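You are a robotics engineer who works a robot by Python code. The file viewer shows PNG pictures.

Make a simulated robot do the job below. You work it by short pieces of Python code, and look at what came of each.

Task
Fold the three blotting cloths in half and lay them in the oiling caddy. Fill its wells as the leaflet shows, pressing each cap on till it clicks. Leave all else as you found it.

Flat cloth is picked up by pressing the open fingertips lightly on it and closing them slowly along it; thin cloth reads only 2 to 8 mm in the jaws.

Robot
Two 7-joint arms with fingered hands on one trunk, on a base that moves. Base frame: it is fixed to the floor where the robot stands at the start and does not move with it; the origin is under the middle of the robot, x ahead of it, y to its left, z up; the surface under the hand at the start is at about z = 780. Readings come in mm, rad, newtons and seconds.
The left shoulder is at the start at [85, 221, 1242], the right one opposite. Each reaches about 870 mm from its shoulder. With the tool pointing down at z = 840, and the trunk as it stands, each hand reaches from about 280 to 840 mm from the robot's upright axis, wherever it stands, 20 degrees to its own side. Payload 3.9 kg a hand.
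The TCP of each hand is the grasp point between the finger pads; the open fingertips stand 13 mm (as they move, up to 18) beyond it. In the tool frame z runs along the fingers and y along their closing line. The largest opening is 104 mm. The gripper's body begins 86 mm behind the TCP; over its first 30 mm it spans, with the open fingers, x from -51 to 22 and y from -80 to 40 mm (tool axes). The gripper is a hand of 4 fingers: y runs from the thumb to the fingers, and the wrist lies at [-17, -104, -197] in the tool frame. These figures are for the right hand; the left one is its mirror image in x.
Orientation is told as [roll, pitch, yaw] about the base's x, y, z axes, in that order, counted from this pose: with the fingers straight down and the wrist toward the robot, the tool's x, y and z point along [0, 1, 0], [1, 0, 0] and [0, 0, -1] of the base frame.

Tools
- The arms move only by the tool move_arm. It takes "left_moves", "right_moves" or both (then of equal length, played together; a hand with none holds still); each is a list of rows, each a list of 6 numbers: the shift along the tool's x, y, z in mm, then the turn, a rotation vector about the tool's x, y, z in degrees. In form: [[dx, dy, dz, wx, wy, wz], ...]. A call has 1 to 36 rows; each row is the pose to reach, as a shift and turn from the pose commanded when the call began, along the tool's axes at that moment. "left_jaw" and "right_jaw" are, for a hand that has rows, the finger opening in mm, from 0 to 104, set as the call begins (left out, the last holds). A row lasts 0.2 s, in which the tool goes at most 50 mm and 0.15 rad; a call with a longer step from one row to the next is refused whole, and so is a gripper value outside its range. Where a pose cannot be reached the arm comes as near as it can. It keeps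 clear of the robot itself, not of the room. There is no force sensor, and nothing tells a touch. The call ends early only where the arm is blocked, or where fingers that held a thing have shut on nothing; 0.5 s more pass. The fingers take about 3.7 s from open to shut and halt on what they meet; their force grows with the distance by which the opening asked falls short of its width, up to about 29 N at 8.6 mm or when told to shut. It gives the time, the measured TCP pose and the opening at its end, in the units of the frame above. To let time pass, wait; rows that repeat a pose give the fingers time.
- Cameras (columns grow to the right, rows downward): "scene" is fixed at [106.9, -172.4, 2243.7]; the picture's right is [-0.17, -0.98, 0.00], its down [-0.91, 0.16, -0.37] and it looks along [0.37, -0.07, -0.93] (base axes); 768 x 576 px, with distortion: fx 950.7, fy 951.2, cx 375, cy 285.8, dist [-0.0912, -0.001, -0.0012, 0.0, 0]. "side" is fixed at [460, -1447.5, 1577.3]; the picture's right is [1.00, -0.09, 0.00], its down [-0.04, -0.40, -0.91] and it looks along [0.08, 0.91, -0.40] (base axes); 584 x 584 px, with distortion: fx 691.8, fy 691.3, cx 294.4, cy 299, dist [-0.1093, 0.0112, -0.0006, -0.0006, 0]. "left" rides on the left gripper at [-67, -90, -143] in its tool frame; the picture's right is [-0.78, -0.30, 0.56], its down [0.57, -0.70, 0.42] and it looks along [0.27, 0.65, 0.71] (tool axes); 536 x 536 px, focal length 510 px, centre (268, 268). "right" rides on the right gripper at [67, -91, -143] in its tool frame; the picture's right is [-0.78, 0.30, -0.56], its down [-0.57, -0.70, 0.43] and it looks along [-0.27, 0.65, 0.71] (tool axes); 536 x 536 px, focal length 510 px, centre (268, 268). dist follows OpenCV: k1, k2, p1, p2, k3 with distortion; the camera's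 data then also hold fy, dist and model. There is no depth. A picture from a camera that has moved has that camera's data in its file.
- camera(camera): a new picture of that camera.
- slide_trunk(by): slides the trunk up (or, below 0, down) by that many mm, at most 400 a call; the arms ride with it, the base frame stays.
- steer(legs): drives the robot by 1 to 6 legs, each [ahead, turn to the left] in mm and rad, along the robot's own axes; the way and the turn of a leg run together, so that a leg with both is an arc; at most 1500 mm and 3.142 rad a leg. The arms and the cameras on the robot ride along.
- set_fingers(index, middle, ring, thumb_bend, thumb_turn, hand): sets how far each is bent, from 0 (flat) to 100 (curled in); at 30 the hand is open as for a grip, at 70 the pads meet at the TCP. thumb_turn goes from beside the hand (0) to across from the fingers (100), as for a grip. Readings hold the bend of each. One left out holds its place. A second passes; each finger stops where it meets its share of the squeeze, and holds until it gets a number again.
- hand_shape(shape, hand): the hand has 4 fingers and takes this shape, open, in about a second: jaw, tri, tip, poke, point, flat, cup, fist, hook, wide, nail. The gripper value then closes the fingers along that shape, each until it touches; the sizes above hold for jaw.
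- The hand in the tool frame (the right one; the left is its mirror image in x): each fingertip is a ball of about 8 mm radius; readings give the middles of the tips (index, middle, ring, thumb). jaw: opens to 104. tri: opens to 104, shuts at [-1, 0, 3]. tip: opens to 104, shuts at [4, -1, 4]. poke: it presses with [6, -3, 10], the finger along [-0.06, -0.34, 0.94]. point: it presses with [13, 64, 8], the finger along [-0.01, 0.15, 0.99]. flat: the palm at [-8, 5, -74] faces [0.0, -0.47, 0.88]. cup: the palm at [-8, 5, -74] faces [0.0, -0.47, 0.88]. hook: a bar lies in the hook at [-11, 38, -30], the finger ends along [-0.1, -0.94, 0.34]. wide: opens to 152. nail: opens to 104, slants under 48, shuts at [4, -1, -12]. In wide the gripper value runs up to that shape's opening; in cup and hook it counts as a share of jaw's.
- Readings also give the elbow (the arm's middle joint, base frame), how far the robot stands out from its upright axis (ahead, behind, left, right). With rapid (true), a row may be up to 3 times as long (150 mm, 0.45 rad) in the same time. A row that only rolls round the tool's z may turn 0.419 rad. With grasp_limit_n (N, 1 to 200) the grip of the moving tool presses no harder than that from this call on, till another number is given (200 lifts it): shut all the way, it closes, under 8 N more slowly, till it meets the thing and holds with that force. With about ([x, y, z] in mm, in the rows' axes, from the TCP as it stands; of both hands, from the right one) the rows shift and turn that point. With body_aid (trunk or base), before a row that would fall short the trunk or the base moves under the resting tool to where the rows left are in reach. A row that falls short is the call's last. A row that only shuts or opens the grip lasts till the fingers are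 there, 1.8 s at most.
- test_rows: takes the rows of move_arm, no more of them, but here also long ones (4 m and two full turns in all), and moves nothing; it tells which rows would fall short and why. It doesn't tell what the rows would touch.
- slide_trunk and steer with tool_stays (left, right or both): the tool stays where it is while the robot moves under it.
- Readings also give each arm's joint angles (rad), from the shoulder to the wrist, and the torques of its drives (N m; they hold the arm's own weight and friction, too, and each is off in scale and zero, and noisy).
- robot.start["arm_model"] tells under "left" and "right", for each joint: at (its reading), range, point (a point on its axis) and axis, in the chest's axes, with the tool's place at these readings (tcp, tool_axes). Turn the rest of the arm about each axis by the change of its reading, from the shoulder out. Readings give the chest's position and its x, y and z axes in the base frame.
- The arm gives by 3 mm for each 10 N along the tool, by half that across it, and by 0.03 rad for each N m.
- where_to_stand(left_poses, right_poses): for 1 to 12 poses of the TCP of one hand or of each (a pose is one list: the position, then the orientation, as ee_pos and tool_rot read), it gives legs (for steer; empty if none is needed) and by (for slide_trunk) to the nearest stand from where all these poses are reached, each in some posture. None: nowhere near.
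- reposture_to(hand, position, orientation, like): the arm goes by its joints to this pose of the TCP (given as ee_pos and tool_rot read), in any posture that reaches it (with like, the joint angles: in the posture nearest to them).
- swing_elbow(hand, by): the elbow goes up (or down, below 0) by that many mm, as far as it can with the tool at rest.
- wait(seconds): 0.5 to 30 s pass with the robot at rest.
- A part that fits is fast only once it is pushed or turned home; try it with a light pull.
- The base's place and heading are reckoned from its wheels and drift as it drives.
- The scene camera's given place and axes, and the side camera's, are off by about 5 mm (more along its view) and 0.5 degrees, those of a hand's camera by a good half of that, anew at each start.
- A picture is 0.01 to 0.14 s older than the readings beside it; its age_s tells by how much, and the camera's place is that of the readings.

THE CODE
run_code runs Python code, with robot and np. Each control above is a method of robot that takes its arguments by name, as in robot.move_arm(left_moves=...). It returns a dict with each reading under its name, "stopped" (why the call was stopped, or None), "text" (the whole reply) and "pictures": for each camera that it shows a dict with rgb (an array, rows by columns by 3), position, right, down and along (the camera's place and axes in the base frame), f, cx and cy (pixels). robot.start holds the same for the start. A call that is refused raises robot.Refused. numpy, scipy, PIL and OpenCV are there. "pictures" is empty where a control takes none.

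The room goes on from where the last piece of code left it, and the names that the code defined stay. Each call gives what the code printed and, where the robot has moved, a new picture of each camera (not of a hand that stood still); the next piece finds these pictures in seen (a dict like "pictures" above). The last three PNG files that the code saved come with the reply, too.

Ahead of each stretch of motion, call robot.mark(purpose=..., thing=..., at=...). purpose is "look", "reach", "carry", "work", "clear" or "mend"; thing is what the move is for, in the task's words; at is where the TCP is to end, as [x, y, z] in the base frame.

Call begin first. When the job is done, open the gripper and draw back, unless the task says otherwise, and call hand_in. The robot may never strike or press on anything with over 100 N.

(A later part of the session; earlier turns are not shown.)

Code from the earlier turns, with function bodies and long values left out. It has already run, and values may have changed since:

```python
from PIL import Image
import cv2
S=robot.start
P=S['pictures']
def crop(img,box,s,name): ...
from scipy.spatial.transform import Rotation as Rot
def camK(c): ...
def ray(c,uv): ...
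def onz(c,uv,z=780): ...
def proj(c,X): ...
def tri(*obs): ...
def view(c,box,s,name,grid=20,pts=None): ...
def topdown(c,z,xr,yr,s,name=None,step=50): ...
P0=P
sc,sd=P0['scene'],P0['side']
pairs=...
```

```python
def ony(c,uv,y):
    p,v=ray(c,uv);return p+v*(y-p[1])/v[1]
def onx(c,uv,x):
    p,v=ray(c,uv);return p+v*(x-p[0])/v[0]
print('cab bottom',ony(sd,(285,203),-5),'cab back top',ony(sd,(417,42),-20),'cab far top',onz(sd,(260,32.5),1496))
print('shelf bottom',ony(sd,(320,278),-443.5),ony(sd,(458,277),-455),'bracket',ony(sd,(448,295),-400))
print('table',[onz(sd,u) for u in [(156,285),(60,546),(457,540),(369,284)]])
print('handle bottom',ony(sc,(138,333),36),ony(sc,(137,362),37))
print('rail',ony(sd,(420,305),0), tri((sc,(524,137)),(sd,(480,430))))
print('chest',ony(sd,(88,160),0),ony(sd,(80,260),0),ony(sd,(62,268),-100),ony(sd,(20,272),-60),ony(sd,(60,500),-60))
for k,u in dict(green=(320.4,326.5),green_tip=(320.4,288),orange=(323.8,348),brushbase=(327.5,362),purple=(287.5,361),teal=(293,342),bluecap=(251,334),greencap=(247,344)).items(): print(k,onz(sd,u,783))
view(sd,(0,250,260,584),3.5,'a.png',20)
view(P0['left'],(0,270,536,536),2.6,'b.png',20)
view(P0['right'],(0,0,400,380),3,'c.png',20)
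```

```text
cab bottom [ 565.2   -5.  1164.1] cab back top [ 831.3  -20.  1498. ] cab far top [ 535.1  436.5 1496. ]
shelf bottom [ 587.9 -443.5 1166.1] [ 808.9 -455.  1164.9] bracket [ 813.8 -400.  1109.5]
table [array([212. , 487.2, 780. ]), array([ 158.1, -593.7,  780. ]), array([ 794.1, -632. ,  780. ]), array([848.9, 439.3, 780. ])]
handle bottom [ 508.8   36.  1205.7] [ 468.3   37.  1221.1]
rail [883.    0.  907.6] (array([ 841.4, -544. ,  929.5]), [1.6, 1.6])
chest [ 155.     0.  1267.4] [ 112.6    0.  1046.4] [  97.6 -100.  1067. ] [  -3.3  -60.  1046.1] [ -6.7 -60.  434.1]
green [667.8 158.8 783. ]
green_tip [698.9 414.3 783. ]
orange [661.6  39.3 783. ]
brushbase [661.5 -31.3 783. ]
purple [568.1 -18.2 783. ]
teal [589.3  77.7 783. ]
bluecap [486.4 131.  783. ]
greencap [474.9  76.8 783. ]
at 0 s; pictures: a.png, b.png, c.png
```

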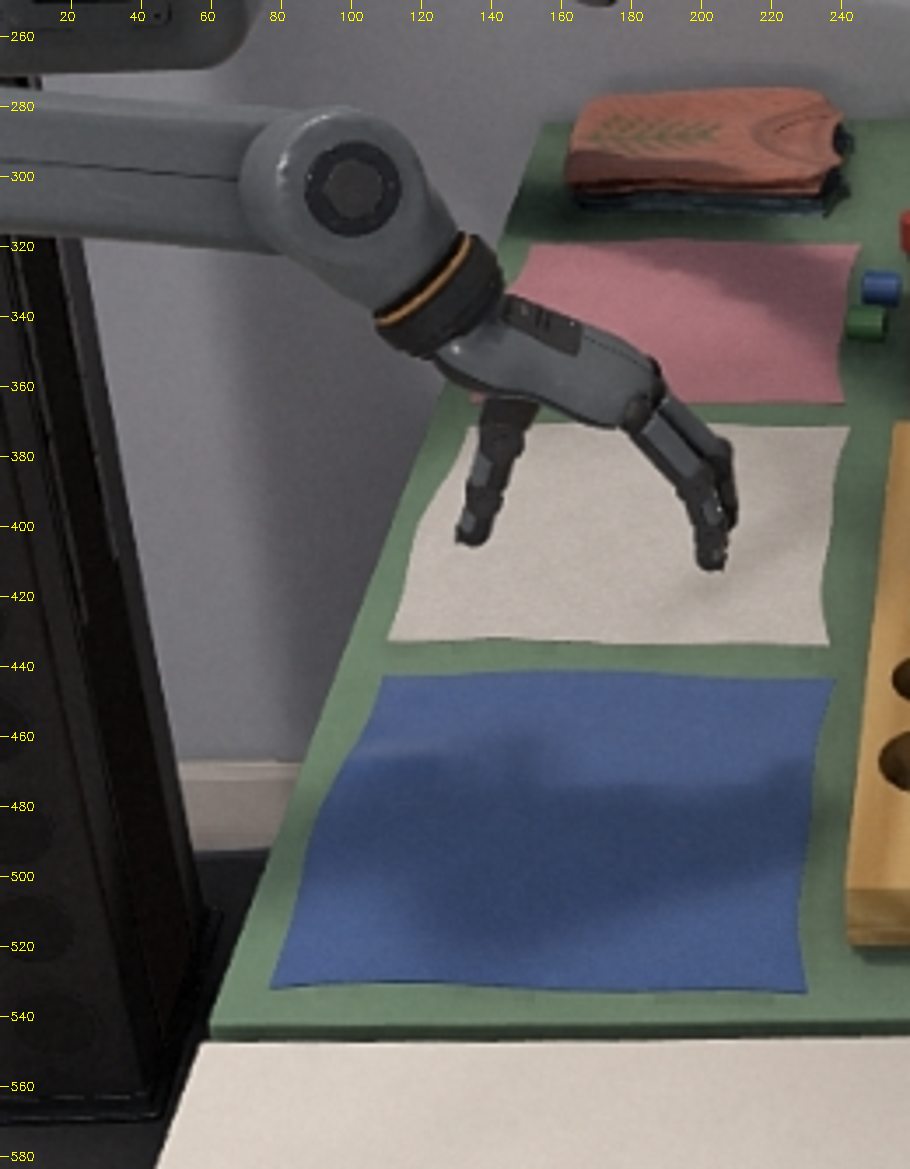

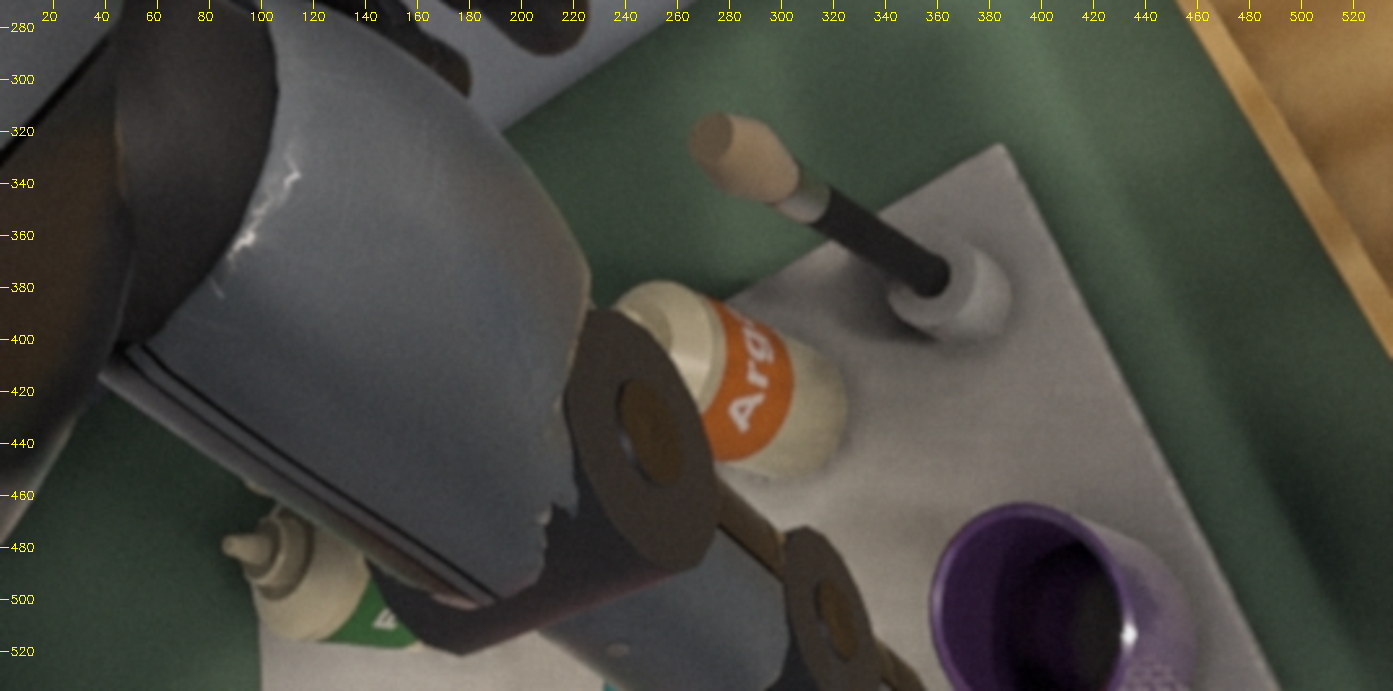

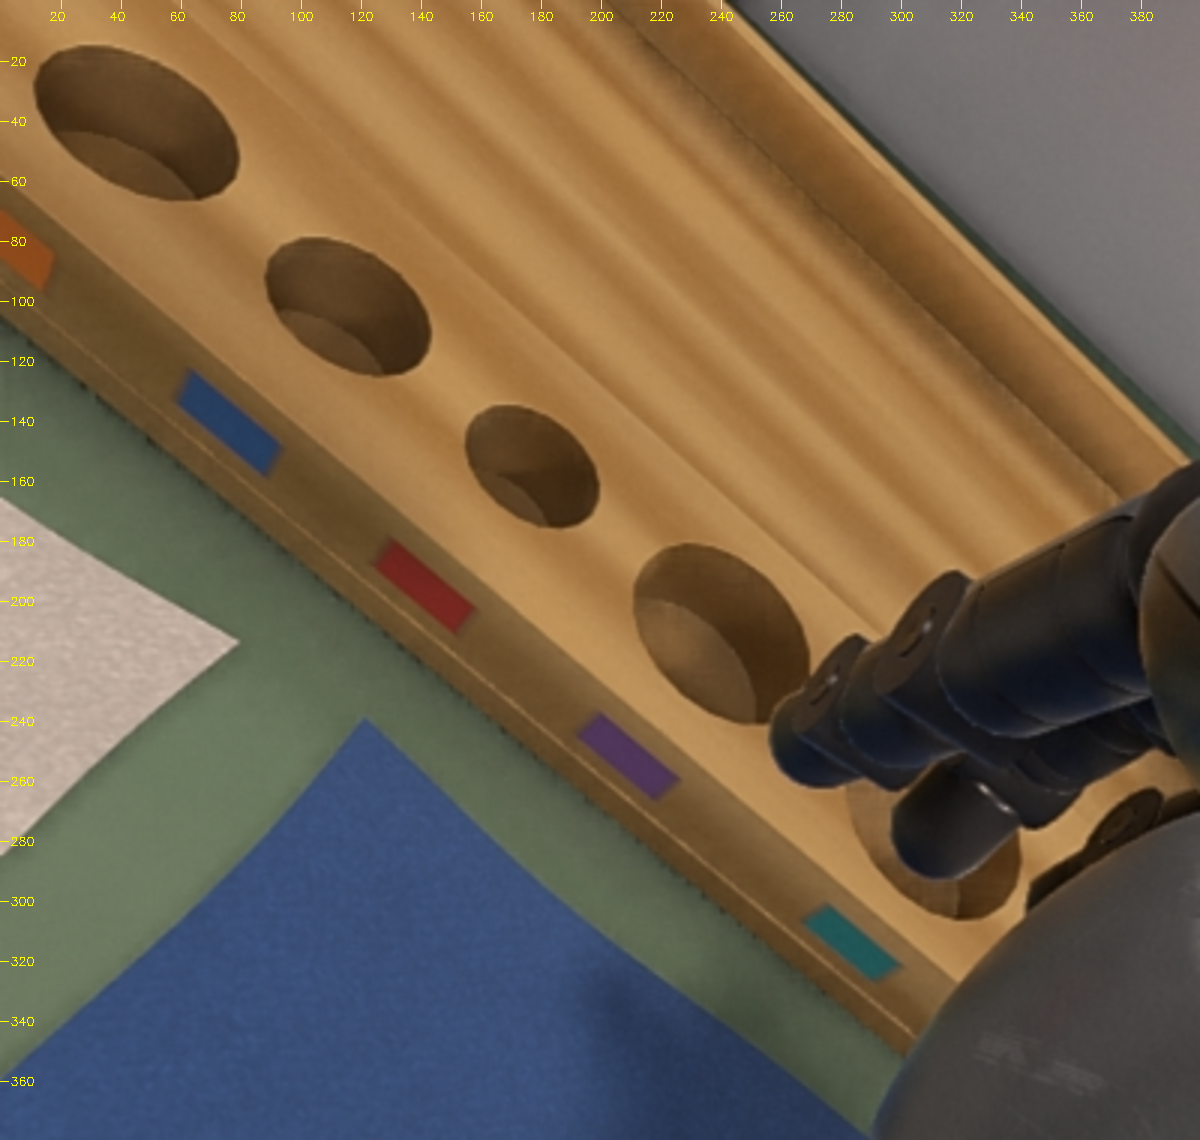

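```python
rc,lc=P0['right'],P0['left']
for k,u in dict(w_orange=(45,40.5),w_blue=(115.5,101.5),w_red=(177,155),w_purple=(240,211)).items():
    print(k,onz(rc,u,816),onz(sc,pairs[k][0],816),onz(sd,pairs[k][1],816))
print('blueFL',onz(rc,(121,238.5),781),onz(sc,pairs['blue_FL'][0],781),onz(sd,pairs['blue_FL'][1],781))
print('paperFR',onz(lc,(385.5,324.5),783),onz(sc,pairs['paper_FR'][0],783),onz(sd,pairs['paper_FR'][1],783))
print('cadBL',onz(lc,(421,214),816),onz(sc,pairs['cad_BL'][0],816),onz(sd,pairs['cad_BL'][1],816))
R0=np.array([[0,1,0],[1,0,0],[0,0,-1.]]).T
def RR(roll=0,pitch=0,yaw=0):
    return Rot.from_euler('xyz',[roll,pitch,yaw],degrees=True).as_matrix()@R0
def Rof(rpy): return Rot.from_euler('xyz',rpy).as_matrix()@R0
def rpy(R,deg=False): return Rot.from_matrix(R@R0.T).as_euler('xyz',degrees=deg)
AM=S['arm_model']
def fk(h,q,chest=None):
    m=AM[h];R=np.eye(3);t=np.zeros(3);pts=[];axs=[]
    for i in range(7):
        p=R@np.array(m['point'][i])+t;a=R@np.array(m['axis'][i]);a/=np.linalg.norm(a)
        pts.append(p);axs.append(a)
        Ri=Rot.from_rotvec(a*(q[i]-m['at'][i])).as_matrix()
        R=Ri@R;t=Ri@(t-p)+p
    p=R@np.array(m['tcp'])+t;T=R@np.array(m['tool_axes']).T
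    pts=np.array(pts);axs=np.array(axs)
    if chest is not None:
        cp,cR=chest;p=cR@p+cp;T=cR@T;pts=pts@cR.T+cp;axs=axs@cR.T
    return p,T,pts,axs
def chest_of(r): return np.array(r['chest position']),np.array(r['chest axes']).T
def tips(r,h):
    return np.array(r[h+'_ee_pos'])+np.array(r[h+'_fingertips'])@Rof(r[h+'_tool_rot']).T
for h in('left','right'):
    p,T,pts,axs=fk(h,S[h+'_joint angles'],chest_of(S));print(p,rpy(T,True),pts)
    print(proj(sd,tips(S,h)),proj(P0[h],tips(S,h)))
view(sd,(110,330,240,430),9,'a.png',10,proj(sd,tips(S,'right')))
view(sd,(240,200,370,300),9,'b.png',10,proj(sd,tips(S,'left')))
```

```text
w_orange [ 522.8 -225.9  816. ] [ 510.7 -221.7  816. ] [ 517.4 -219.5  816. ]
w_blue [ 518.5 -282.2  816. ] [ 505.1 -278.5  816. ] [ 512.6 -276.4  816. ]
w_red [ 514.2 -334.9  816. ] [ 499.9 -331.3  816. ] [ 507.5 -329.4  816. ]
w_purple [ 508.6 -393.1  816. ] [ 494.3 -389.8  816. ] [ 502.3 -388.3  816. ]
blueFL [ 454.  -338.4  781. ] [ 438.  -334.6  781. ] [ 447.  -335.6  781. ]
paperFR [708.5 -71.6 783. ] [693.5 -67.8 783. ] [699.4 -63.4 783. ]
cadBL [ 754.  -144.5  816. ] [ 740.5 -139.8  816. ] [ 747.5 -137.5  816. ]
[ 592.5  -65.7 1007.2] [-0.4  0.1 -0.4] [[  70.1  153.5 1235.8]
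 [  84.6  221.3 1241.6]
 [ 144.8  221.4 1179.1]
 [ 297.6  197.4 1045.2]
 [ 360.2  107.1 1072.2]
 [ 488.6  -46.8 1203.8]
 [ 521.7  -47.3 1159.8]]
[[327.9 282.7]
 [326.9 279.3]
 [325.9 273.6]
 [272.8 281.5]] [[254.4 237.4]
 [215.2 268.3]
 [168.6 294.2]
 [336.2 551.2]]
[ 339.4 -402.1  928.2] [-0.5  0.   0.3] [[  70.1 -153.5 1235.8]
 [  51.6 -219.7 1246.8]
 [  -0.5 -288.8 1241.4]
 [-101.5 -464.4 1212.4]
 [   1.6 -450.4 1168. ]
 [ 235.2 -417.8 1124.9]
 [ 268.3 -418.  1081. ]]
[[207.9 396.1]
 [208.3 403.1]
 [207.5 408.7]
 [140.4 401.5]] [[279.8 241. ]
 [321.1 270.4]
 [367.2 298.8]
 [197.5 545.9]]
at 0 s; pictures: a.png, b.png
```

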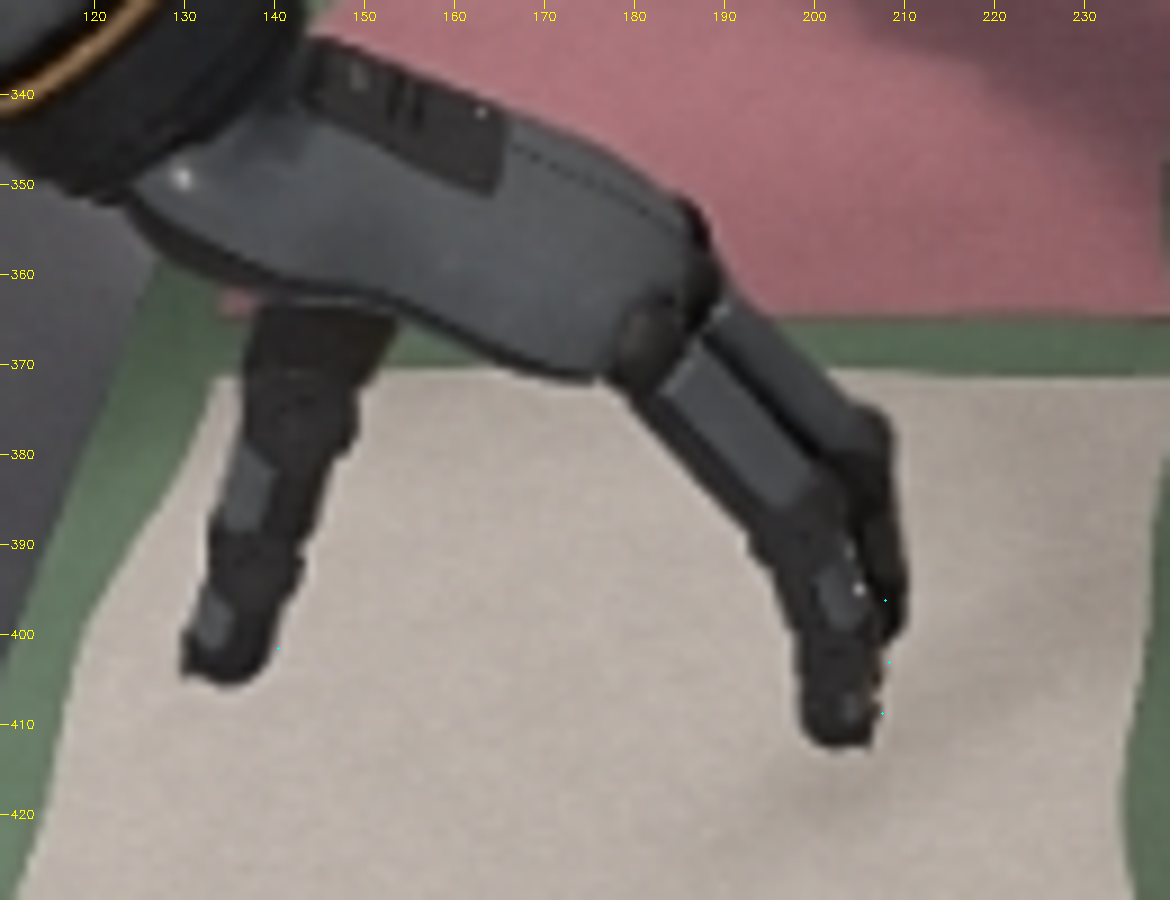

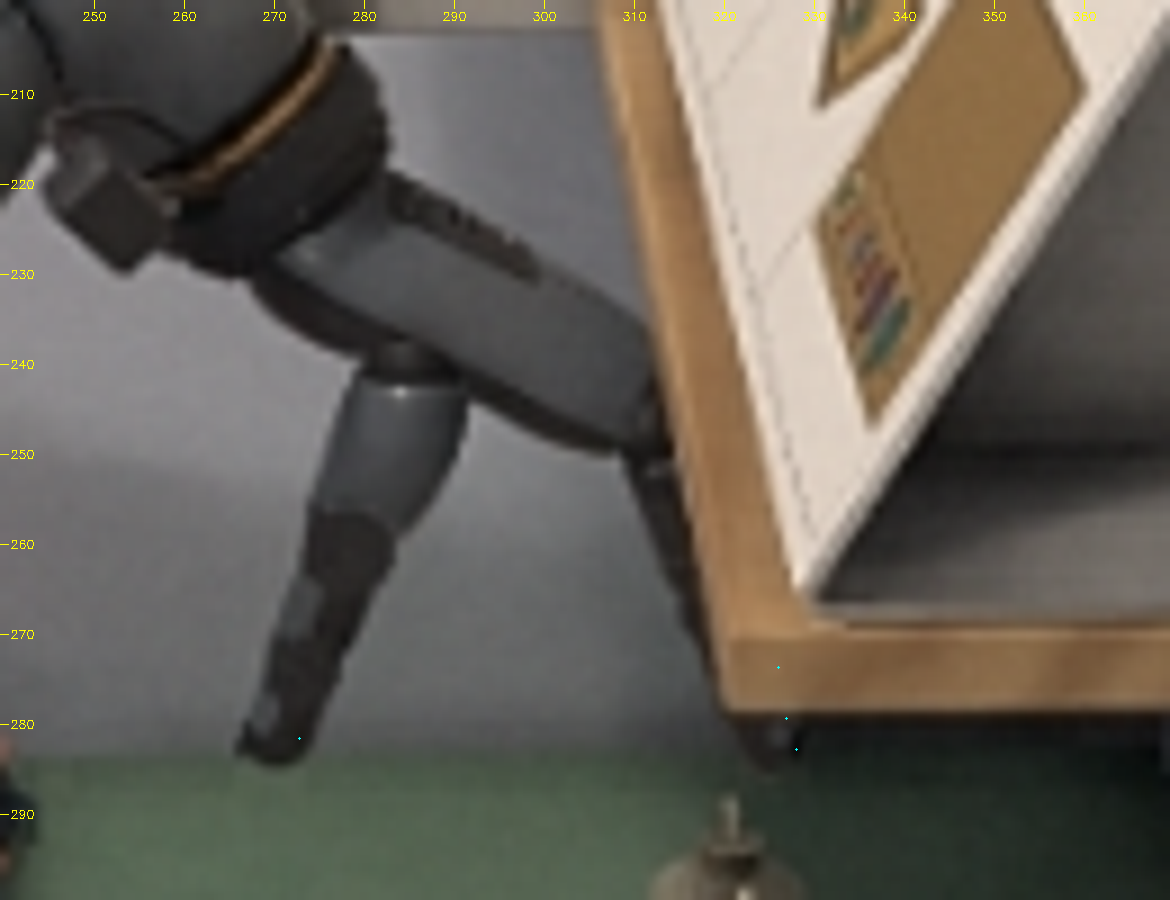

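```python
from scipy.optimize import least_squares
def adj(c,x):
    c=dict(c);Rm=Rot.from_rotvec(np.radians(x[3:6])).as_matrix()
    c['position']=np.array(c['position'])+x[:3]
    for k in('right','down','along'): c[k]=Rm@np.array(c[k])
    return c
obs={k:{'scene':a,'side':b} for k,(a,b) in pairs.items() if not k.startswith(('shelf','redcap','teal','handle'))}
for k,u in dict(w_orange=(45,40.5),w_blue=(115.5,101.5),w_red=(177,155),w_purple=(240,211),blue_FL=(121,238.5)).items(): obs[k]['right']=u
obs['paper_FR']['left']=(385.5,324.5);obs['cad_BL']['left']=(421,214)
known=[(tips(S,'right')[3],(134.9,401.2)),(tips(S,'right')[2],(202.4,408.3)),(tips(S,'left')[3],(270.2,281)),(tips(S,'left')[0],(325,282))]
names=list(obs);cn=['scene','side','left','right']
X0=np.array([tri(*[(P0[c],u) for c,u in obs[k].items()])[0] for k in names])
def res(x):
    cs={c:adj(P0[c],x[6*i:6*i+6]) for i,c in enumerate(cn)}
    X=x[24:].reshape(-1,3);r=[]
    for i,c in enumerate(cn):
        sp,sr=(5,.5) if i<2 else (3.5,.4)
        r+=list(x[6*i:6*i+3]/sp)+list(x[6*i+3:6*i+6]/sr)
    for k,Xk in zip(names,X):
        for c,u in obs[k].items(): r+=list((proj(cs[c],Xk)[0]-u)/(0.6 if c in('scene','side') else 1.0))
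        if k in('blue_FL','blue_FR','white_FL','pink_FR','cad_FRbot'): r.append((Xk[2]-781)/1.0)
    for Xk,u in known: r+=list((proj(cs['side'],Xk)[0]-u)/1.5)
    return np.array(r)
sol=least_squares(res,np.r_[np.zeros(24),X0.ravel()])
print(sol.cost);np.set_printoptions(precision=2);print(sol.x[:24].reshape(4,6));np.set_printoptions(precision=1)
CORR={c:sol.x[6*i:6*i+6] for i,c in enumerate(cn[:2])}
PT=dict(zip(names,sol.x[24:].reshape(-1,3)))
for k in names: print(k,PT[k])
def C(name,pics=None):
    c=(pics or seen)[name]
    return adj(c,CORR[name]) if name in CORR else c
sc,sd=C('scene',P0),C('side',P0)
topdown(sd,781,(150,520),(-620,300),1.6,'a.png')
topdown(sc,781,(150,520),(-620,300),1.6,'b.png')
```

```text
6.886985071867373
[[ 4.37 -0.71 -1.24 -0.1  -0.41  0.27]
 [ 0.57 -0.02 -2.55  0.02 -0.33 -0.16]
 [ 0.48  2.27  0.74  0.1  -0.08  0.25]
 [-0.79  1.08  1.91  0.16 -0.1  -0.01]]
w_green [ 531.2 -162.6  816.8]
w_orange [ 525.6 -223.   816. ]
w_blue [ 520.5 -280.   816.4]
w_red [ 515.5 -333.1  816.8]
w_purple [ 510.1 -391.7  816.5]
w_teal [ 503.8 -461.2  816.6]
w_brush [ 499.1 -513.   816.8]
cad_FL [ 497.7 -116.3  816.7]
cad_FR [ 457.5 -553.9  815.8]
cad_BL [ 755.6 -140.4  816.8]
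cad_BR [ 715.5 -578.1  817.1]
cad_FRbot [ 457.7 -555.6  781.8]
cab_top_front_right [ 518.4   -2.2 1495.3]
cab_top_door_right [ 535.8   -4.8 1496.1]
paper_NL [526.6 271.2 786.4]
paper_NR [509.4 -56.7 786.2]
paper_FR [708.2 -68.2 785.4]
blue_FL [ 454.9 -336.7  780.8]
blue_FR [ 437.8 -584.1  780.9]
white_FL [469.8 -56.8 780.8]
pink_FR [465.4 -25.2 780.9]
at 0 s; pictures: a.png, b.png
```

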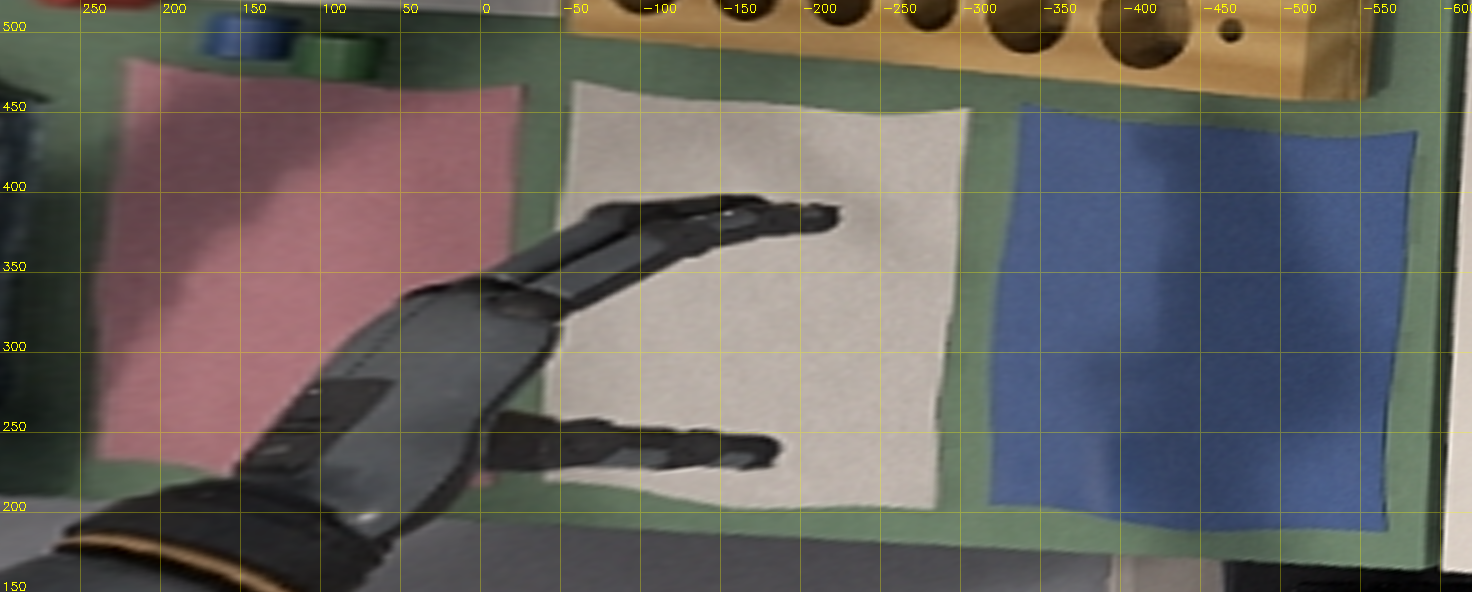

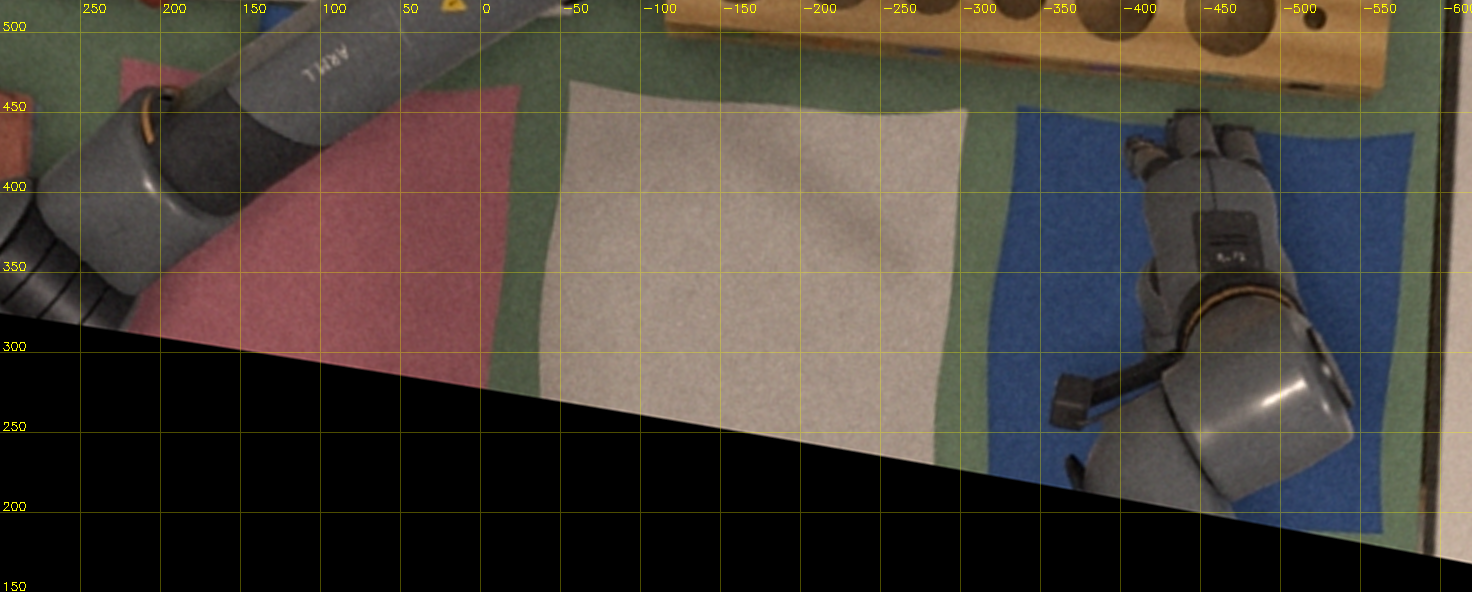

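```python
im=(255*(P0['side']['rgb']/255.)**.45).astype(np.uint8)
view(im,(0,400,160,584),5,'a.png',20,proj(sd,[(0,0,0),(0,0,300),(100,0,300),(240,0,300),(0,240,300),(0,-240,300),(0,240,100),(0,500,0),(100,500,0)]))
print(proj(sd,[(0,0,0),(0,0,300),(100,0,300),(240,0,300),(0,240,300),(0,-240,300),(0,240,100),(0,500,0),(100,500,0)]))
CU=(PT['cad_BL']-PT['cad_FL']+PT['cad_BR']-PT['cad_FR']);CU[2]=0;CU/=np.linalg.norm(CU);CV=np.array([CU[1],-CU[0],0]);CO=PT['cad_FL']*[1,1,0]
def cad(u,v,z): return CO+CU*u+CV*v+[0,0,z]
def tocad(p): d=np.array(p)-CO;return np.array([d@CU,d@CV,d[2]])
CYAW=np.degrees(np.arctan2(CU[1],CU[0]));print(CYAW,[tocad(PT[k]) for k in PT if k[:2]=='w_'])
def ps(p,R): return [float(a) for a in p]+[float(a) for a in rpy(R)]
R4=RR(0,0,-4)
cl={'pink':((356,200,795),(343,15,795)),'white':((342,-79,795),(329,-265,795)),'blue':((327,-359,795),(314,-545,795))}
for k,(a,b) in cl.items():
    print(k,robot.where_to_stand(left_poses=[ps(a,R4)],right_poses=[ps(b,R4)])['text'])
for v0 in(151,220):
  for pit in(0,-15):
    Rp=RR(0,pit,CYAW)
    print(v0,pit,robot.where_to_stand(left_poses=[ps(cad(227,v0-93,800),Rp),ps(cad(100,v0-93,930),Rp)],right_poses=[ps(cad(227,v0+93,800),Rp),ps(cad(100,v0+93,930),Rp)])['text'])
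print(RR(0,-15,0)[:,2])
```

```text
[[ 85.6 603.4]
 [ 70.2 523.7]
 [107.8 522.4]
 [160.6 520.3]
 [ 85.9 468.1]
 [ 51.  592.9]
 [ 94.3 520. ]
 [110.1 491.3]
 [138.9 490.2]]
-5.357165434127425 [array([ 37.7,  43. , 816.8]), array([ 37.8, 103.6, 816. ]), array([ 38. , 160.9, 816.4]), array([ 38. , 214.2, 816.8]), array([ 38.1, 273. , 816.5]), array([ 38.2, 342.9, 816.6]), array([ 38.5, 394.8, 816.8])]
pink legs: []
by: 0.0
white legs: []
by: 0.0
blue legs: [[0.0, -1.571], [150.0, 0.0], [0.0, 1.571]]
by: 0.0
151 0 legs: [[0.0, -1.571], [225.0, 0.0], [0.0, 1.571]]
by: -300.0
151 -15 legs: [[0.0, -1.571], [225.0, 0.0], [0.0, 1.571]]
by: -300.0
220 0 legs: [[0.0, -1.571], [300.0, 0.0], [0.0, 1.571]]
by: -300.0
220 -15 legs: [[0.0, -1.571], [225.0, 0.0], [0.0, 1.571]]
by: -200.0
[ 0.3  0.  -1. ]
at 0 s; pictures: scene, side, a.png
```

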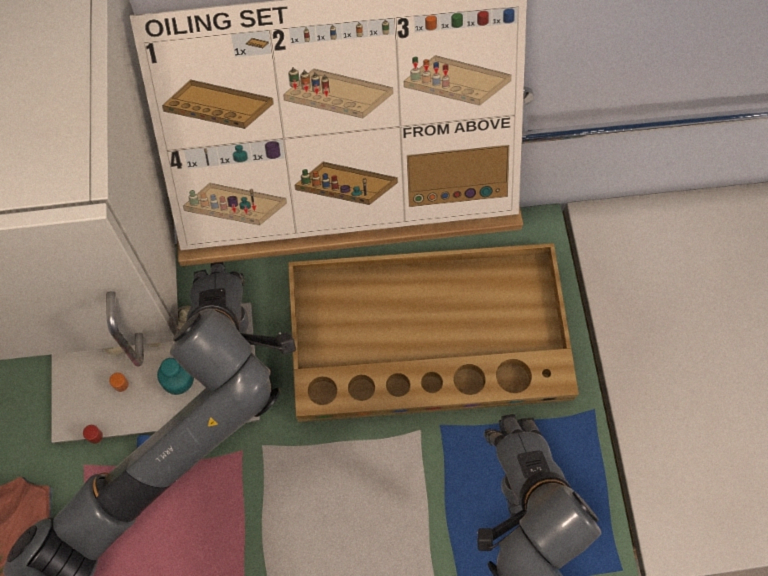

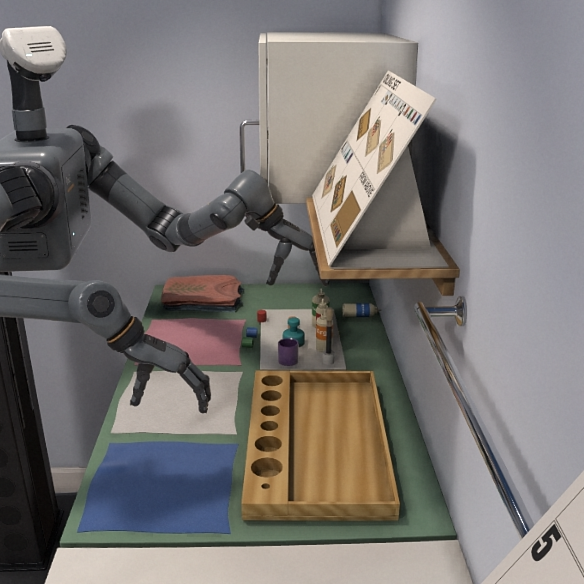

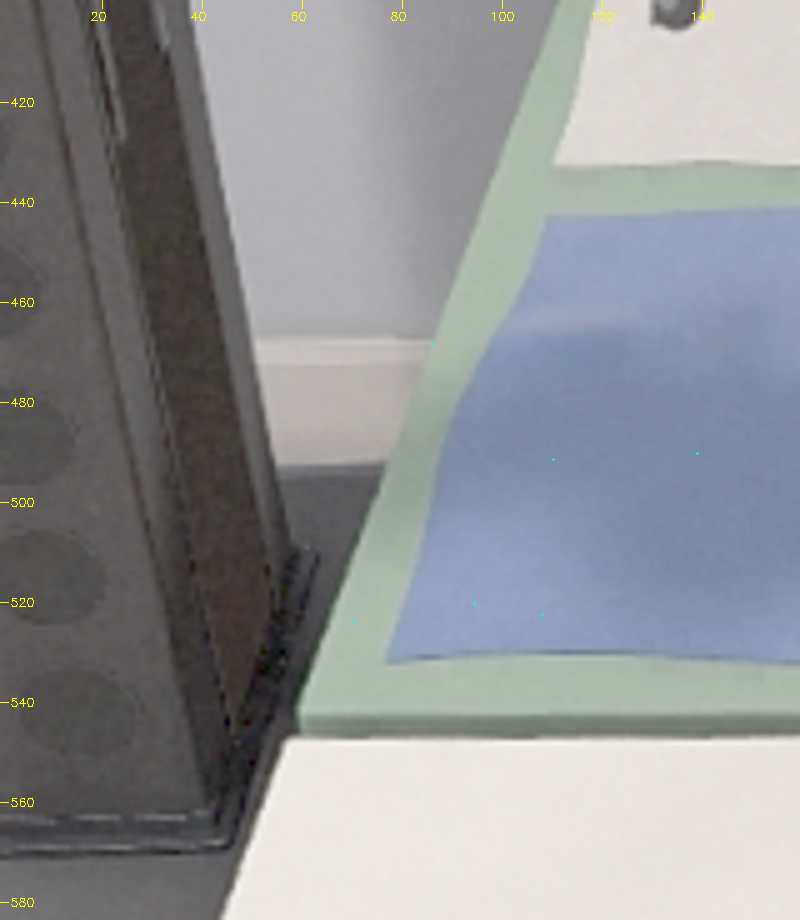

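```python
from scipy.spatial.transform import Slerp
from scipy.interpolate import PchipInterpolator
H=('left','right')
last=S
CMD={h:(np.array(S[h+'_ee_pos']),RR()) for h in H}
def meas(h,r=None):
    r=r or last;return np.array(r[h+'_ee_pos']),Rof(r[h+'_tool_rot'])
def ang(A,B): return np.linalg.norm(Rot.from_matrix(A.T@B).as_rotvec())
LOG=[]
def upd(r,show=H):
    global last
    last={**last,**r};LOG.append({k:v for k,v in r.items() if k!='pictures'})
    if r.get('stopped'): print('STOPPED:',r['stopped'])
    for h in show:
        p,R=meas(h)
        print(f"t={r['time']:.1f}",h,p,rpy(R,True),'w',r[h+'_width'],'err',p-CMD[h][0],round(np.degrees(ang(R,CMD[h][1])),2),'elb',r[h+'_elbow'])
    return r
def plan(ways,v=170,w=32,n=None,ease=True):
    """ways: {hand:[(p,R),...]} same count; returns {hand:[(p,R)] per row}"""
    hs=list(ways);W={h:[CMD[h]]+[(np.array(p,float),R) for p,R in ways[h]] for h in hs}
    m=len(W[hs[0]])
    T=[max(max(np.linalg.norm(W[h][i+1][0]-W[h][i][0])/v,np.degrees(ang(W[h][i][1],W[h][i+1][1]))/w) for h in hs)+1e-3 for i in range(m-1)]
    t=np.r_[0,np.cumsum(T)]
    N=n or int(np.ceil(t[-1]/.2))+(2 if ease else 0)
    while True:
        k=np.arange(1,N+1);vel=np.minimum(1,np.minimum(k,N+1-k)/3.) if ease else np.ones(N)
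        s=np.cumsum(vel)/vel.sum()*t[-1];s[-1]=t[-1];out={};ok=True
        for h in hs:
            f=PchipInterpolator(t,np.array([a for a,b in W[h]]));g=Slerp(t,Rot.from_matrix([b for a,b in W[h]]))
            out[h]=[(f(x),g(min(x,t[-1])).as_matrix()) for x in s]
            q=[CMD[h]]+out[h]
            if any(np.linalg.norm(q[i+1][0]-q[i][0])>48 or ang(q[i][1],q[i+1][1])>.145 for i in range(N)): ok=False
        if ok: return out
        N+=1
def rows(h,poses):
    p0,Rc=CMD[h]
    return [[float(x) for x in np.r_[Rc.T@(p-p0),Rot.from_matrix(Rc.T@R).as_rotvec(degrees=True)]] for p,R in poses]
def run(pl,jaw=None,show=None,**kw):
    hs=list(pl);N=len(pl[hs[0]]);nb=int(np.ceil(N/36));sz=int(np.ceil(N/nb))
    for i in range(0,N,sz):
        a={h+'_moves':rows(h,pl[h][i:i+sz]) for h in hs}
        if jaw is not None and i==0:
            for h in hs:
                j=jaw.get(h) if isinstance(jaw,dict) else jaw
                if j is not None: a[h+'_jaw']=float(j)
        r=robot.move_arm(**a,**kw)
        for h in hs: CMD[h]=pl[h][i:i+sz][-1]
        upd(r,hs if show is None else show)
        if r['stopped']:
            print(r['text'][:600])
            for h in hs: CMD[h]=meas(h)
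            break
    return r
def test(pl):
    hs=list(pl);N=len(pl[hs[0]]);idx=np.unique(np.linspace(0,N-1,min(N,36)).round().astype(int))
    r=robot.test_rows(**{h+'_moves':rows(h,[pl[h][i] for i in idx]) for h in hs});print('test',N,r['text'][:700])
def ik(h,p,R,q0,chest,it=40):
    q=np.array(q0,float);rg=np.array(AM[h]['range'])
    for _ in range(it):
        pp,T,pts,axs=fk(h,q,chest)
        e=np.r_[(p-pp)/300,Rot.from_matrix(R@T.T).as_rotvec()]
        if np.linalg.norm(e)<1e-3: break
        J=np.vstack([np.cross(axs,pp-pts).T/300,axs.T])
        wt=np.clip(np.minimum(q-rg[:,0],rg[:,1]-q)/.3,.03,1)
        dq=wt*(J.T@np.linalg.solve((J*wt)@J.T+1e-3*np.eye(6),e))
        q=np.clip(q+dq*min(1,.3/(np.abs(dq).max()+1e-9)),rg[:,0],rg[:,1])
    pp,T,pts,axs=fk(h,q,chest)
    return q,np.linalg.norm(p-pp),pts
TU=np.array([np.cos(np.radians(-3)),np.sin(np.radians(-3)),0]);TV=np.array([-TU[1],TU[0],0]);TR=np.array([TU,TV,[0,0,1]])
def tb(p): return TR@np.array(p,float)
o=tb((518,-2,0));s_=tb((618,-16,0))
BOX={'cabinet':((o[0],o[1],1163),(o[0]+330,o[1]+445,1497)),'handle':((o[0]-44,o[1]+30,1198),(o[0],o[1]+48,1340)),
 'shelf':((s_[0],s_[1]-430,1163),(s_[0]+230,s_[1],1500)),'wall':((o[0]+314,-2000,0),(2000,2000,2500)),'lwall':((-1000,500,0),(2000,2000,2500)),
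 'table':((195,-1500,700),(900,500,780)),'shirts':((215,300,780),(460,500,840))}
def dbox(P_,b):
    Q=P_@TR.T;return np.linalg.norm(np.maximum(0,np.maximum(np.array(b[0])-Q,Q-np.array(b[1]))),axis=1)
def body(h,p,R,pts=None,wd=50):
    m=1 if h=='right' else -1;B=[]
    for x,y,z,r in[(-17,-104,-197,52),(-17,-85,-172,46),(-17,-66,-147,42),(-15,-40,-115,34),(-30,0,-98,22),(5,0,-98,22),(-30,25,-80,18),(8,25,-80,18),(0,-48,-80,20),(67,-91,-143,22)]:
        B.append((*(p+R@[m*x,y,z]),r))
    if pts is not None:
        for a,b,r in[(pts[1],pts[3],58),(pts[3],pts[4],52),(pts[4],pts[5],42)]:
            for s in np.linspace(0,1,6): B.append((*(a+(b-a)*s),r))
    return np.array(B)
def check(pl,chest=None,q0=None,verbose=True):
    chest=chest or chest_of(last);out={};Bs={}
    for h in pl:
        q=np.array(q0[h] if q0 else last[h+'_joint angles']);mn={k:(999,0) for k in BOX};emax=0;Bs[h]=[]
        for i,(p,R) in enumerate(pl[h]):
            q,e,pts=ik(h,p,R,q,chest);emax=max(emax,e);B=body(h,p,R,pts);Bs[h].append(B)
            for k,b in BOX.items(): mn[k]=min(mn[k],(int((dbox(B[:,:3],b)-B[:,3]).min()),i))
        out[h]=q
        if verbose: print(h,'N',len(pl[h]),'ikerr',round(emax,1),'q',np.round(q,2).tolist(),'elb',pts[3],{k:v for k,v in mn.items() if v[0]<70})
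    for h in H:
        if h not in Bs:
            p,R=CMD[h];Bs[h]=[body(h,p,R,fk(h,last[h+'_joint angles'],chest)[2])]*len(list(pl.values())[0])
    if verbose: print('arm-arm',min((int((np.linalg.norm(a[:,None,:3]-b[None,:,:3],axis=2)-a[:,None,3]-b[None,:,3]).min()),i) for i,(a,b) in enumerate(zip(Bs['left'],Bs['right']))))
    return out
U4=np.array([np.cos(np.radians(-4)),np.sin(np.radians(-4)),0]);V4=np.array([-U4[1],U4[0],0])
CL={'pink':np.array([348,107.5,0]),'white':np.array([334.5,-172,0]),'blue':np.array([319.5,-452,0])}
def gp(k,h,z,d=96): return CL[k]+V4*(d if h=='left' else -d)+[0,0,z]
pl=plan({'left':[((480,-45,945),RR(0,0,-2)),(gp('pink','left',850),R4)],'right':[((342,-290,905),RR(0,0,-2)),(gp('pink','right',850),R4)]})
check(pl);test(pl)
```

```text
left N 15 ikerr 0.2 q [-0.37, 1.08, -0.65, 2.48, -0.09, -1.06, 1.09] elb [   4.5  467.1 1090.9] {'cabinet': (4, 0), 'handle': (16, 0), 'shelf': (49, 0), 'lwall': (-24, 14)}
right N 15 ikerr 260.2 q [-1.15, 2.57, 0.81, 2.51, 0.41, -1.33, 2.73] elb [ 243.9 -399.8 1369.4] {}
arm-arm (7, 11)
test 15 right hand would fall short: row 2, 3, 4, 5, 6, 7, 8, 9, 10, 11, 12, 13, 14, 15 (row 2: joint 1, 4 at its end (1 is at the shoulder); short by 18.0 mm and 0.0 rad; another posture of the arm reaches the last pose; with body_aid the robot looks for a place from which the rows are in reach)
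left fingertips at the last pose, as now bent (base frame): [[414.0, 187.0, 846.0], [417.0, 210.0, 845.0], [419.0, 234.0, 848.0], [296.0, 208.0, 848.0]]
right fingertips at the last pose, as now bent (base frame): [[399.0, 19.0, 844.0], [399.0, -4.0, 843.0], [396.0, -28.0, 848.0], [280.0, 15.0, 846.0]]
at 0 s; pictures: scene, side
```

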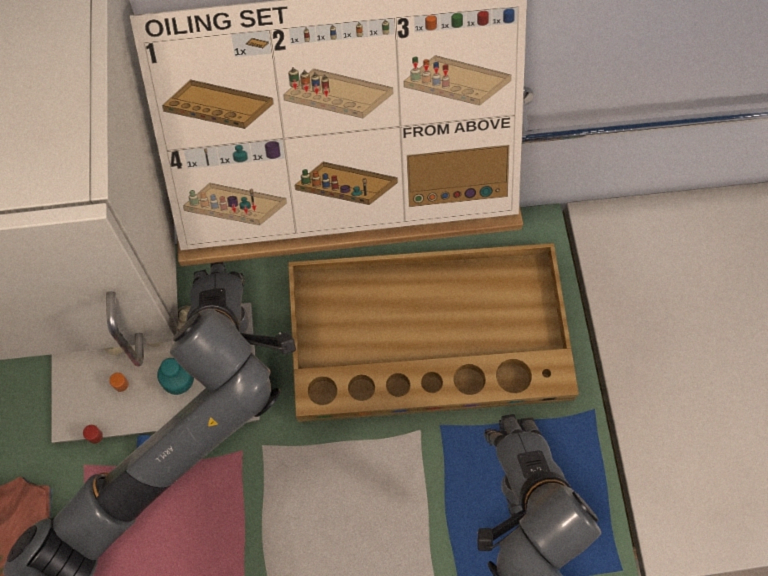

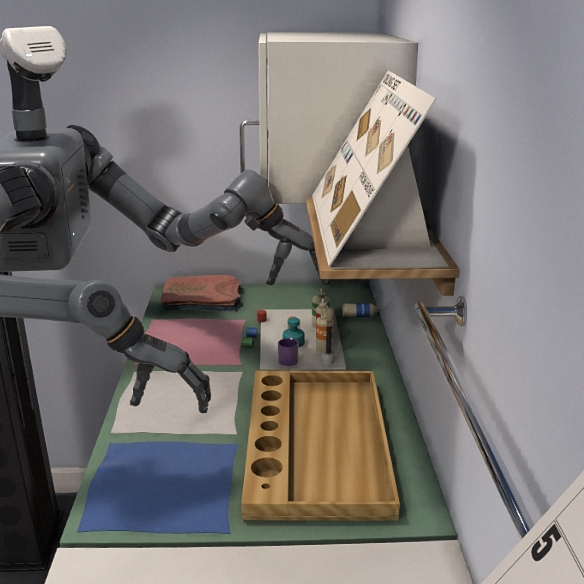

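```python
def chestat(th,dz=0,xy=(0,0)): return np.array([xy[0],xy[1],1235.7+dz]),Rot.from_euler('z',th,degrees=True).as_matrix()
rng=np.random.default_rng(0)
def sols(h,p,R,chest,n=14):
    rg=np.array(AM[h]['range']);out=[]
    sg=1 if h=='left' else -1
    for i in range(n):
        q0=np.array([rng.uniform(-.8,1.3),rng.uniform(0,1.3),rng.uniform(-1.2,1.2),rng.uniform(1,2.3),rng.uniform(-1,1),rng.uniform(-1.5,0),rng.uniform(0,1.5)])
        q,e,pts=ik(h,p,R,q0,chest,50)
        if e<1: out.append((np.minimum(q-rg[:,0],rg[:,1]-q).min(),q,pts))
    return sorted(out,key=lambda a:-a[0])
for th,dz in[(-16,0),(-22,0),(-22,60),(-28,0)]:
    ch=chestat(th,dz);print('---',th,dz)
    for nm,f in[('blue',lambda h:(gp('blue',h,795),R4)),('white',lambda h:(gp('white',h,795),R4)),('pink',lambda h:(gp('pink',h,795),R4)),
                ('far',lambda h:(cad(238,160+(-96 if h=='left' else 96),895),RR(0,-25,CYAW))),('near',lambda h:(cad(130,160+(-96 if h=='left' else 96),805),RR(0,-25,CYAW)))]:
        s=''
        for h in H:
            so=sols(h,*f(h),ch,6)
            s+=f"  {h}: "+(f"m={so[0][0]:.2f} q={np.round(so[0][1],1).tolist()} elb={so[0][2][3].round()}" if so else 'none')
        print(nm,s)
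```

```text
--- -16 0
blue   left: m=0.02 q=[0.6, -0.4, -1.4, 1.0, -0.1, -1.5, 1.7] elb=[ 222.   13. 1024.]  right: m=0.64 q=[-0.2, 0.5, 0.2, 1.9, 0.7, -1.1, -0.4] elb=[ -75. -348.  981.]
white   left: m=0.50 q=[-0.2, 0.3, -1.1, 2.0, -0.6, -1.5, 1.3] elb=[114. 267. 954.]  right: m=0.29 q=[-0.5, 0.2, -0.4, 2.2, -0.1, -1.1, 0.2] elb=[-122. -241.  973.]
pink   left: m=0.16 q=[-0.9, 0.9, -0.4, 2.4, -0.3, -0.8, 1.2] elb=[   6.  437. 1116.]  right: m=0.55 q=[0.2, 0.3, -1.4, 1.9, -0.4, -1.5, 1.3] elb=[  58. -292.  955.]
far   left: m=0.60 q=[0.9, 0.2, -1.1, 1.0, -0.2, -1.0, 1.5] elb=[ 366.  120. 1069.]  right: m=1.04 q=[0.8, 0.6, -1.0, 1.1, 0.2, -0.4, 1.0] elb=[ 189. -414. 1086.]
near   left: m=0.64 q=[0.7, 0.2, -1.3, 1.2, -0.4, -1.1, 1.8] elb=[ 332.  156. 1023.]  right: m=1.12 q=[0.4, 0.7, -0.9, 1.3, -0.4, -0.3, 1.4] elb=[  96. -428. 1036.]
--- -22 0
blue   left: m=0.15 q=[0.7, -0.2, -1.3, 1.1, -0.1, -1.6, 1.8] elb=[ 253.   13. 1017.]  right: m=0.68 q=[-0.2, 0.6, 0.0, 1.8, 0.8, -1.0, -0.3] elb=[ -96. -381.  998.]
white   left: m=0.48 q=[-0.4, 0.1, -0.9, 2.0, -0.8, -1.3, 1.1] elb=[ 48. 233. 966.]  right: m=0.35 q=[-0.4, 0.2, -0.5, 2.2, -0.1, -1.1, 0.1] elb=[-120. -226.  962.]
pink   left: m=0.17 q=[-0.9, 1.3, -0.4, 2.3, -0.5, -0.8, 1.8] elb=[ 123.  472. 1198.]  right: m=0.55 q=[0.1, 0.2, -1.4, 1.8, -0.4, -1.4, 1.1] elb=[  18. -262.  949.]
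far   left: m=0.76 q=[0.8, 0.4, -1.0, 1.1, -0.2, -1.1, 1.5] elb=[ 386.  133. 1061.]  right: m=0.83 q=[0.9, 0.4, -0.9, 0.9, 0.3, -0.4, 0.8] elb=[ 187. -383. 1079.]
near   left: m=0.56 q=[0.4, 0.2, -0.8, 1.2, -0.7, -1.1, 1.5] elb=[284. 142. 979.]  right: m=0.93 q=[0.5, 0.5, -0.8, 1.2, -0.2, -0.3, 1.1] elb=[  88. -399. 1018.]
--- -22 60
blue   left: m=0.09 q=[0.6, -0.3, -1.4, 0.9, -0.0, -1.4, 1.9] elb=[ 237.    4. 1078.]  right: m=0.92 q=[0.4, 1.4, -1.3, 1.6, 0.2, -0.1, 1.2] elb=[ -46. -515. 1228.]
white   left: m=0.64 q=[-0.3, 0.3, -0.9, 1.9, -0.7, -1.3, 1.3] elb=[  93.  258. 1020.]  right: m=0.52 q=[-0.3, 0.5, -0.7, 2.0, -0.1, -0.9, 0.5] elb=[-119. -320. 1037.]
pink   left: m=0.35 q=[-0.2, 1.5, -1.2, 2.2, -0.6, -0.9, 2.3] elb=[ 233.  455. 1249.]  right: m=0.59 q=[0.2, 0.2, -1.5, 1.7, -0.4, -1.3, 1.3] elb=[  40. -281. 1015.]
far   left: m=0.68 q=[0.8, 0.3, -1.1, 0.9, -0.3, -1.0, 1.7] elb=[ 373.  115. 1111.]  right: m=0.63 q=[0.8, 0.2, -0.7, 0.7, 0.2, -0.2, 0.6] elb=[ 201. -335. 1121.]
near   left: m=0.60 q=[0.5, 0.2, -1.0, 1.0, -0.6, -1.0, 1.8] elb=[ 306.  135. 1052.]  right: m=0.75 q=[0.5, 0.3, -0.7, 0.9, -0.6, -0.1, 1.3] elb=[ 102. -355. 1058.]
--- -28 0
blue   left: m=0.21 q=[0.5, -0.2, -1.2, 1.2, -0.2, -1.6, 1.7] elb=[247.  13. 997.]  right: m=0.75 q=[-0.0, 0.5, -0.0, 1.8, 0.7, -1.1, -0.3] elb=[ -83. -361.  979.]
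white   left: m=0.40 q=[-0.3, 0.4, -1.0, 2.1, -0.7, -1.5, 1.4] elb=[134. 275. 968.]  right: m=0.38 q=[-0.1, 0.6, -0.8, 2.1, 0.0, -1.0, 0.6] elb=[-114. -363.  988.]
pink   left: m=0.06 q=[-1.1, 1.4, -0.4, 2.3, -0.6, -0.8, 2.0] elb=[ 170.  460. 1232.]  right: m=0.55 q=[0.3, 0.1, -1.5, 1.8, -0.3, -1.4, 1.3] elb=[  46. -286.  963.]
far   left: m=0.87 q=[0.8, 0.5, -1.1, 1.3, -0.2, -1.1, 1.6] elb=[ 412.  145. 1069.]  right: m=0.62 q=[1.0, 0.2, -0.9, 0.7, 0.4, -0.3, 0.6] elb=[ 191. -349. 1089.]
near   left: m=0.67 q=[0.3, 0.3, -0.8, 1.3, -0.7, -1.1, 1.5] elb=[299. 150. 975.]  right: m=0.86 q=[0.6, 0.5, -1.0, 1.1, -0.2, -0.3, 1.2] elb=[  91. -396. 1031.]
at 0 s; pictures: none, as the robot has not moved
```

```python
robot.mark(purpose='reach',thing='blue blotting cloth',at=[float(a) for a in gp('blue','right',850)])
r=robot.steer(legs=[[0,-0.42]],tool_stays='right');upd(r);print(r['text'])
```

```text
STOPPED: stopped in leg 1: the robot was blocked (the scanner: something stands in the base's way); the commanded pose is now the measured one
t=5.9 left [ 549.1 -234.4 1007.2] [ -0.4   0.1 -17.4] w 103.8 err [ -44.  -168.8   -0.1] 17.37 elb [341.0, 102.9, 1044.9]
t=5.9 right [ 338.1 -403.7  928.4] [-0.6  0.   0. ] w 103.8 err [-1.6 -1.7 -0.1] 0.57 elb [-94.2, -507.0, 1216.0]
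time: 5.9
left_ee_pos: [549.1, -234.4, 1007.2]
left_tool_rot: [-0.007, 0.001, -0.303]
left_width: 103.8
left_shape: jaw
left_bend: [30.0, 30.0, 30.0, 30.0, 98.0]
left_fingertips: [[-11.7, 58.9, 2.5], [10.9, 59.5, 3.5], [34.7, 60.2, -0.5], [1.2, -59.7, 1.1]]
left_joint angles: [0.785, 0.086, -0.742, 1.623, 0.105, -1.682, 0.956]
left_joint torques: [15.24, -2.95, 3.82, 7.03, -1.22, 0.44, -0.02]
left_elbow: [341.0, 102.9, 1044.9]
right_ee_pos: [338.1, -403.7, 928.4]
right_tool_rot: [-0.01, 0.0, 0.0]
right_width: 103.8
right_shape: jaw
right_bend: [30.0, 30.0, 30.0, 30.0, 98.0]
right_fingertips: [[12.2, 58.3, 3.6], [-10.9, 59.5, 3.8], [-34.9, 60.4, -0.6], [0.4, -59.3, 1.4]]
right_joint angles: [-0.333, 1.531, -0.195, 2.412, 0.691, -0.733, 0.775]
right_joint torques: [8.65, 7.63, 8.39, 2.83, -0.76, 0.37, 0.15]
right_elbow: [-94.2, -507.0, 1216.0]
trunk travel left (down, up): [-689.0, 251.0]
robot x, y, heading: [-1.2, 0.1, -0.295]
stands out: [670.0, 240.0, 290.0, 580.0]
chest position: [0.2, -0.5, 1236.5]
chest axes: [[0.9571, -0.2898, -0.0001], [0.2898, 0.9571, 0.0002], [0.0001, -0.0002, 1.0]]
stopped in leg 1: the robot was blocked (the scanner: something stands in the base's way); the commanded pose is now the measured one
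at 6 s; pictures: scene, left, side
```

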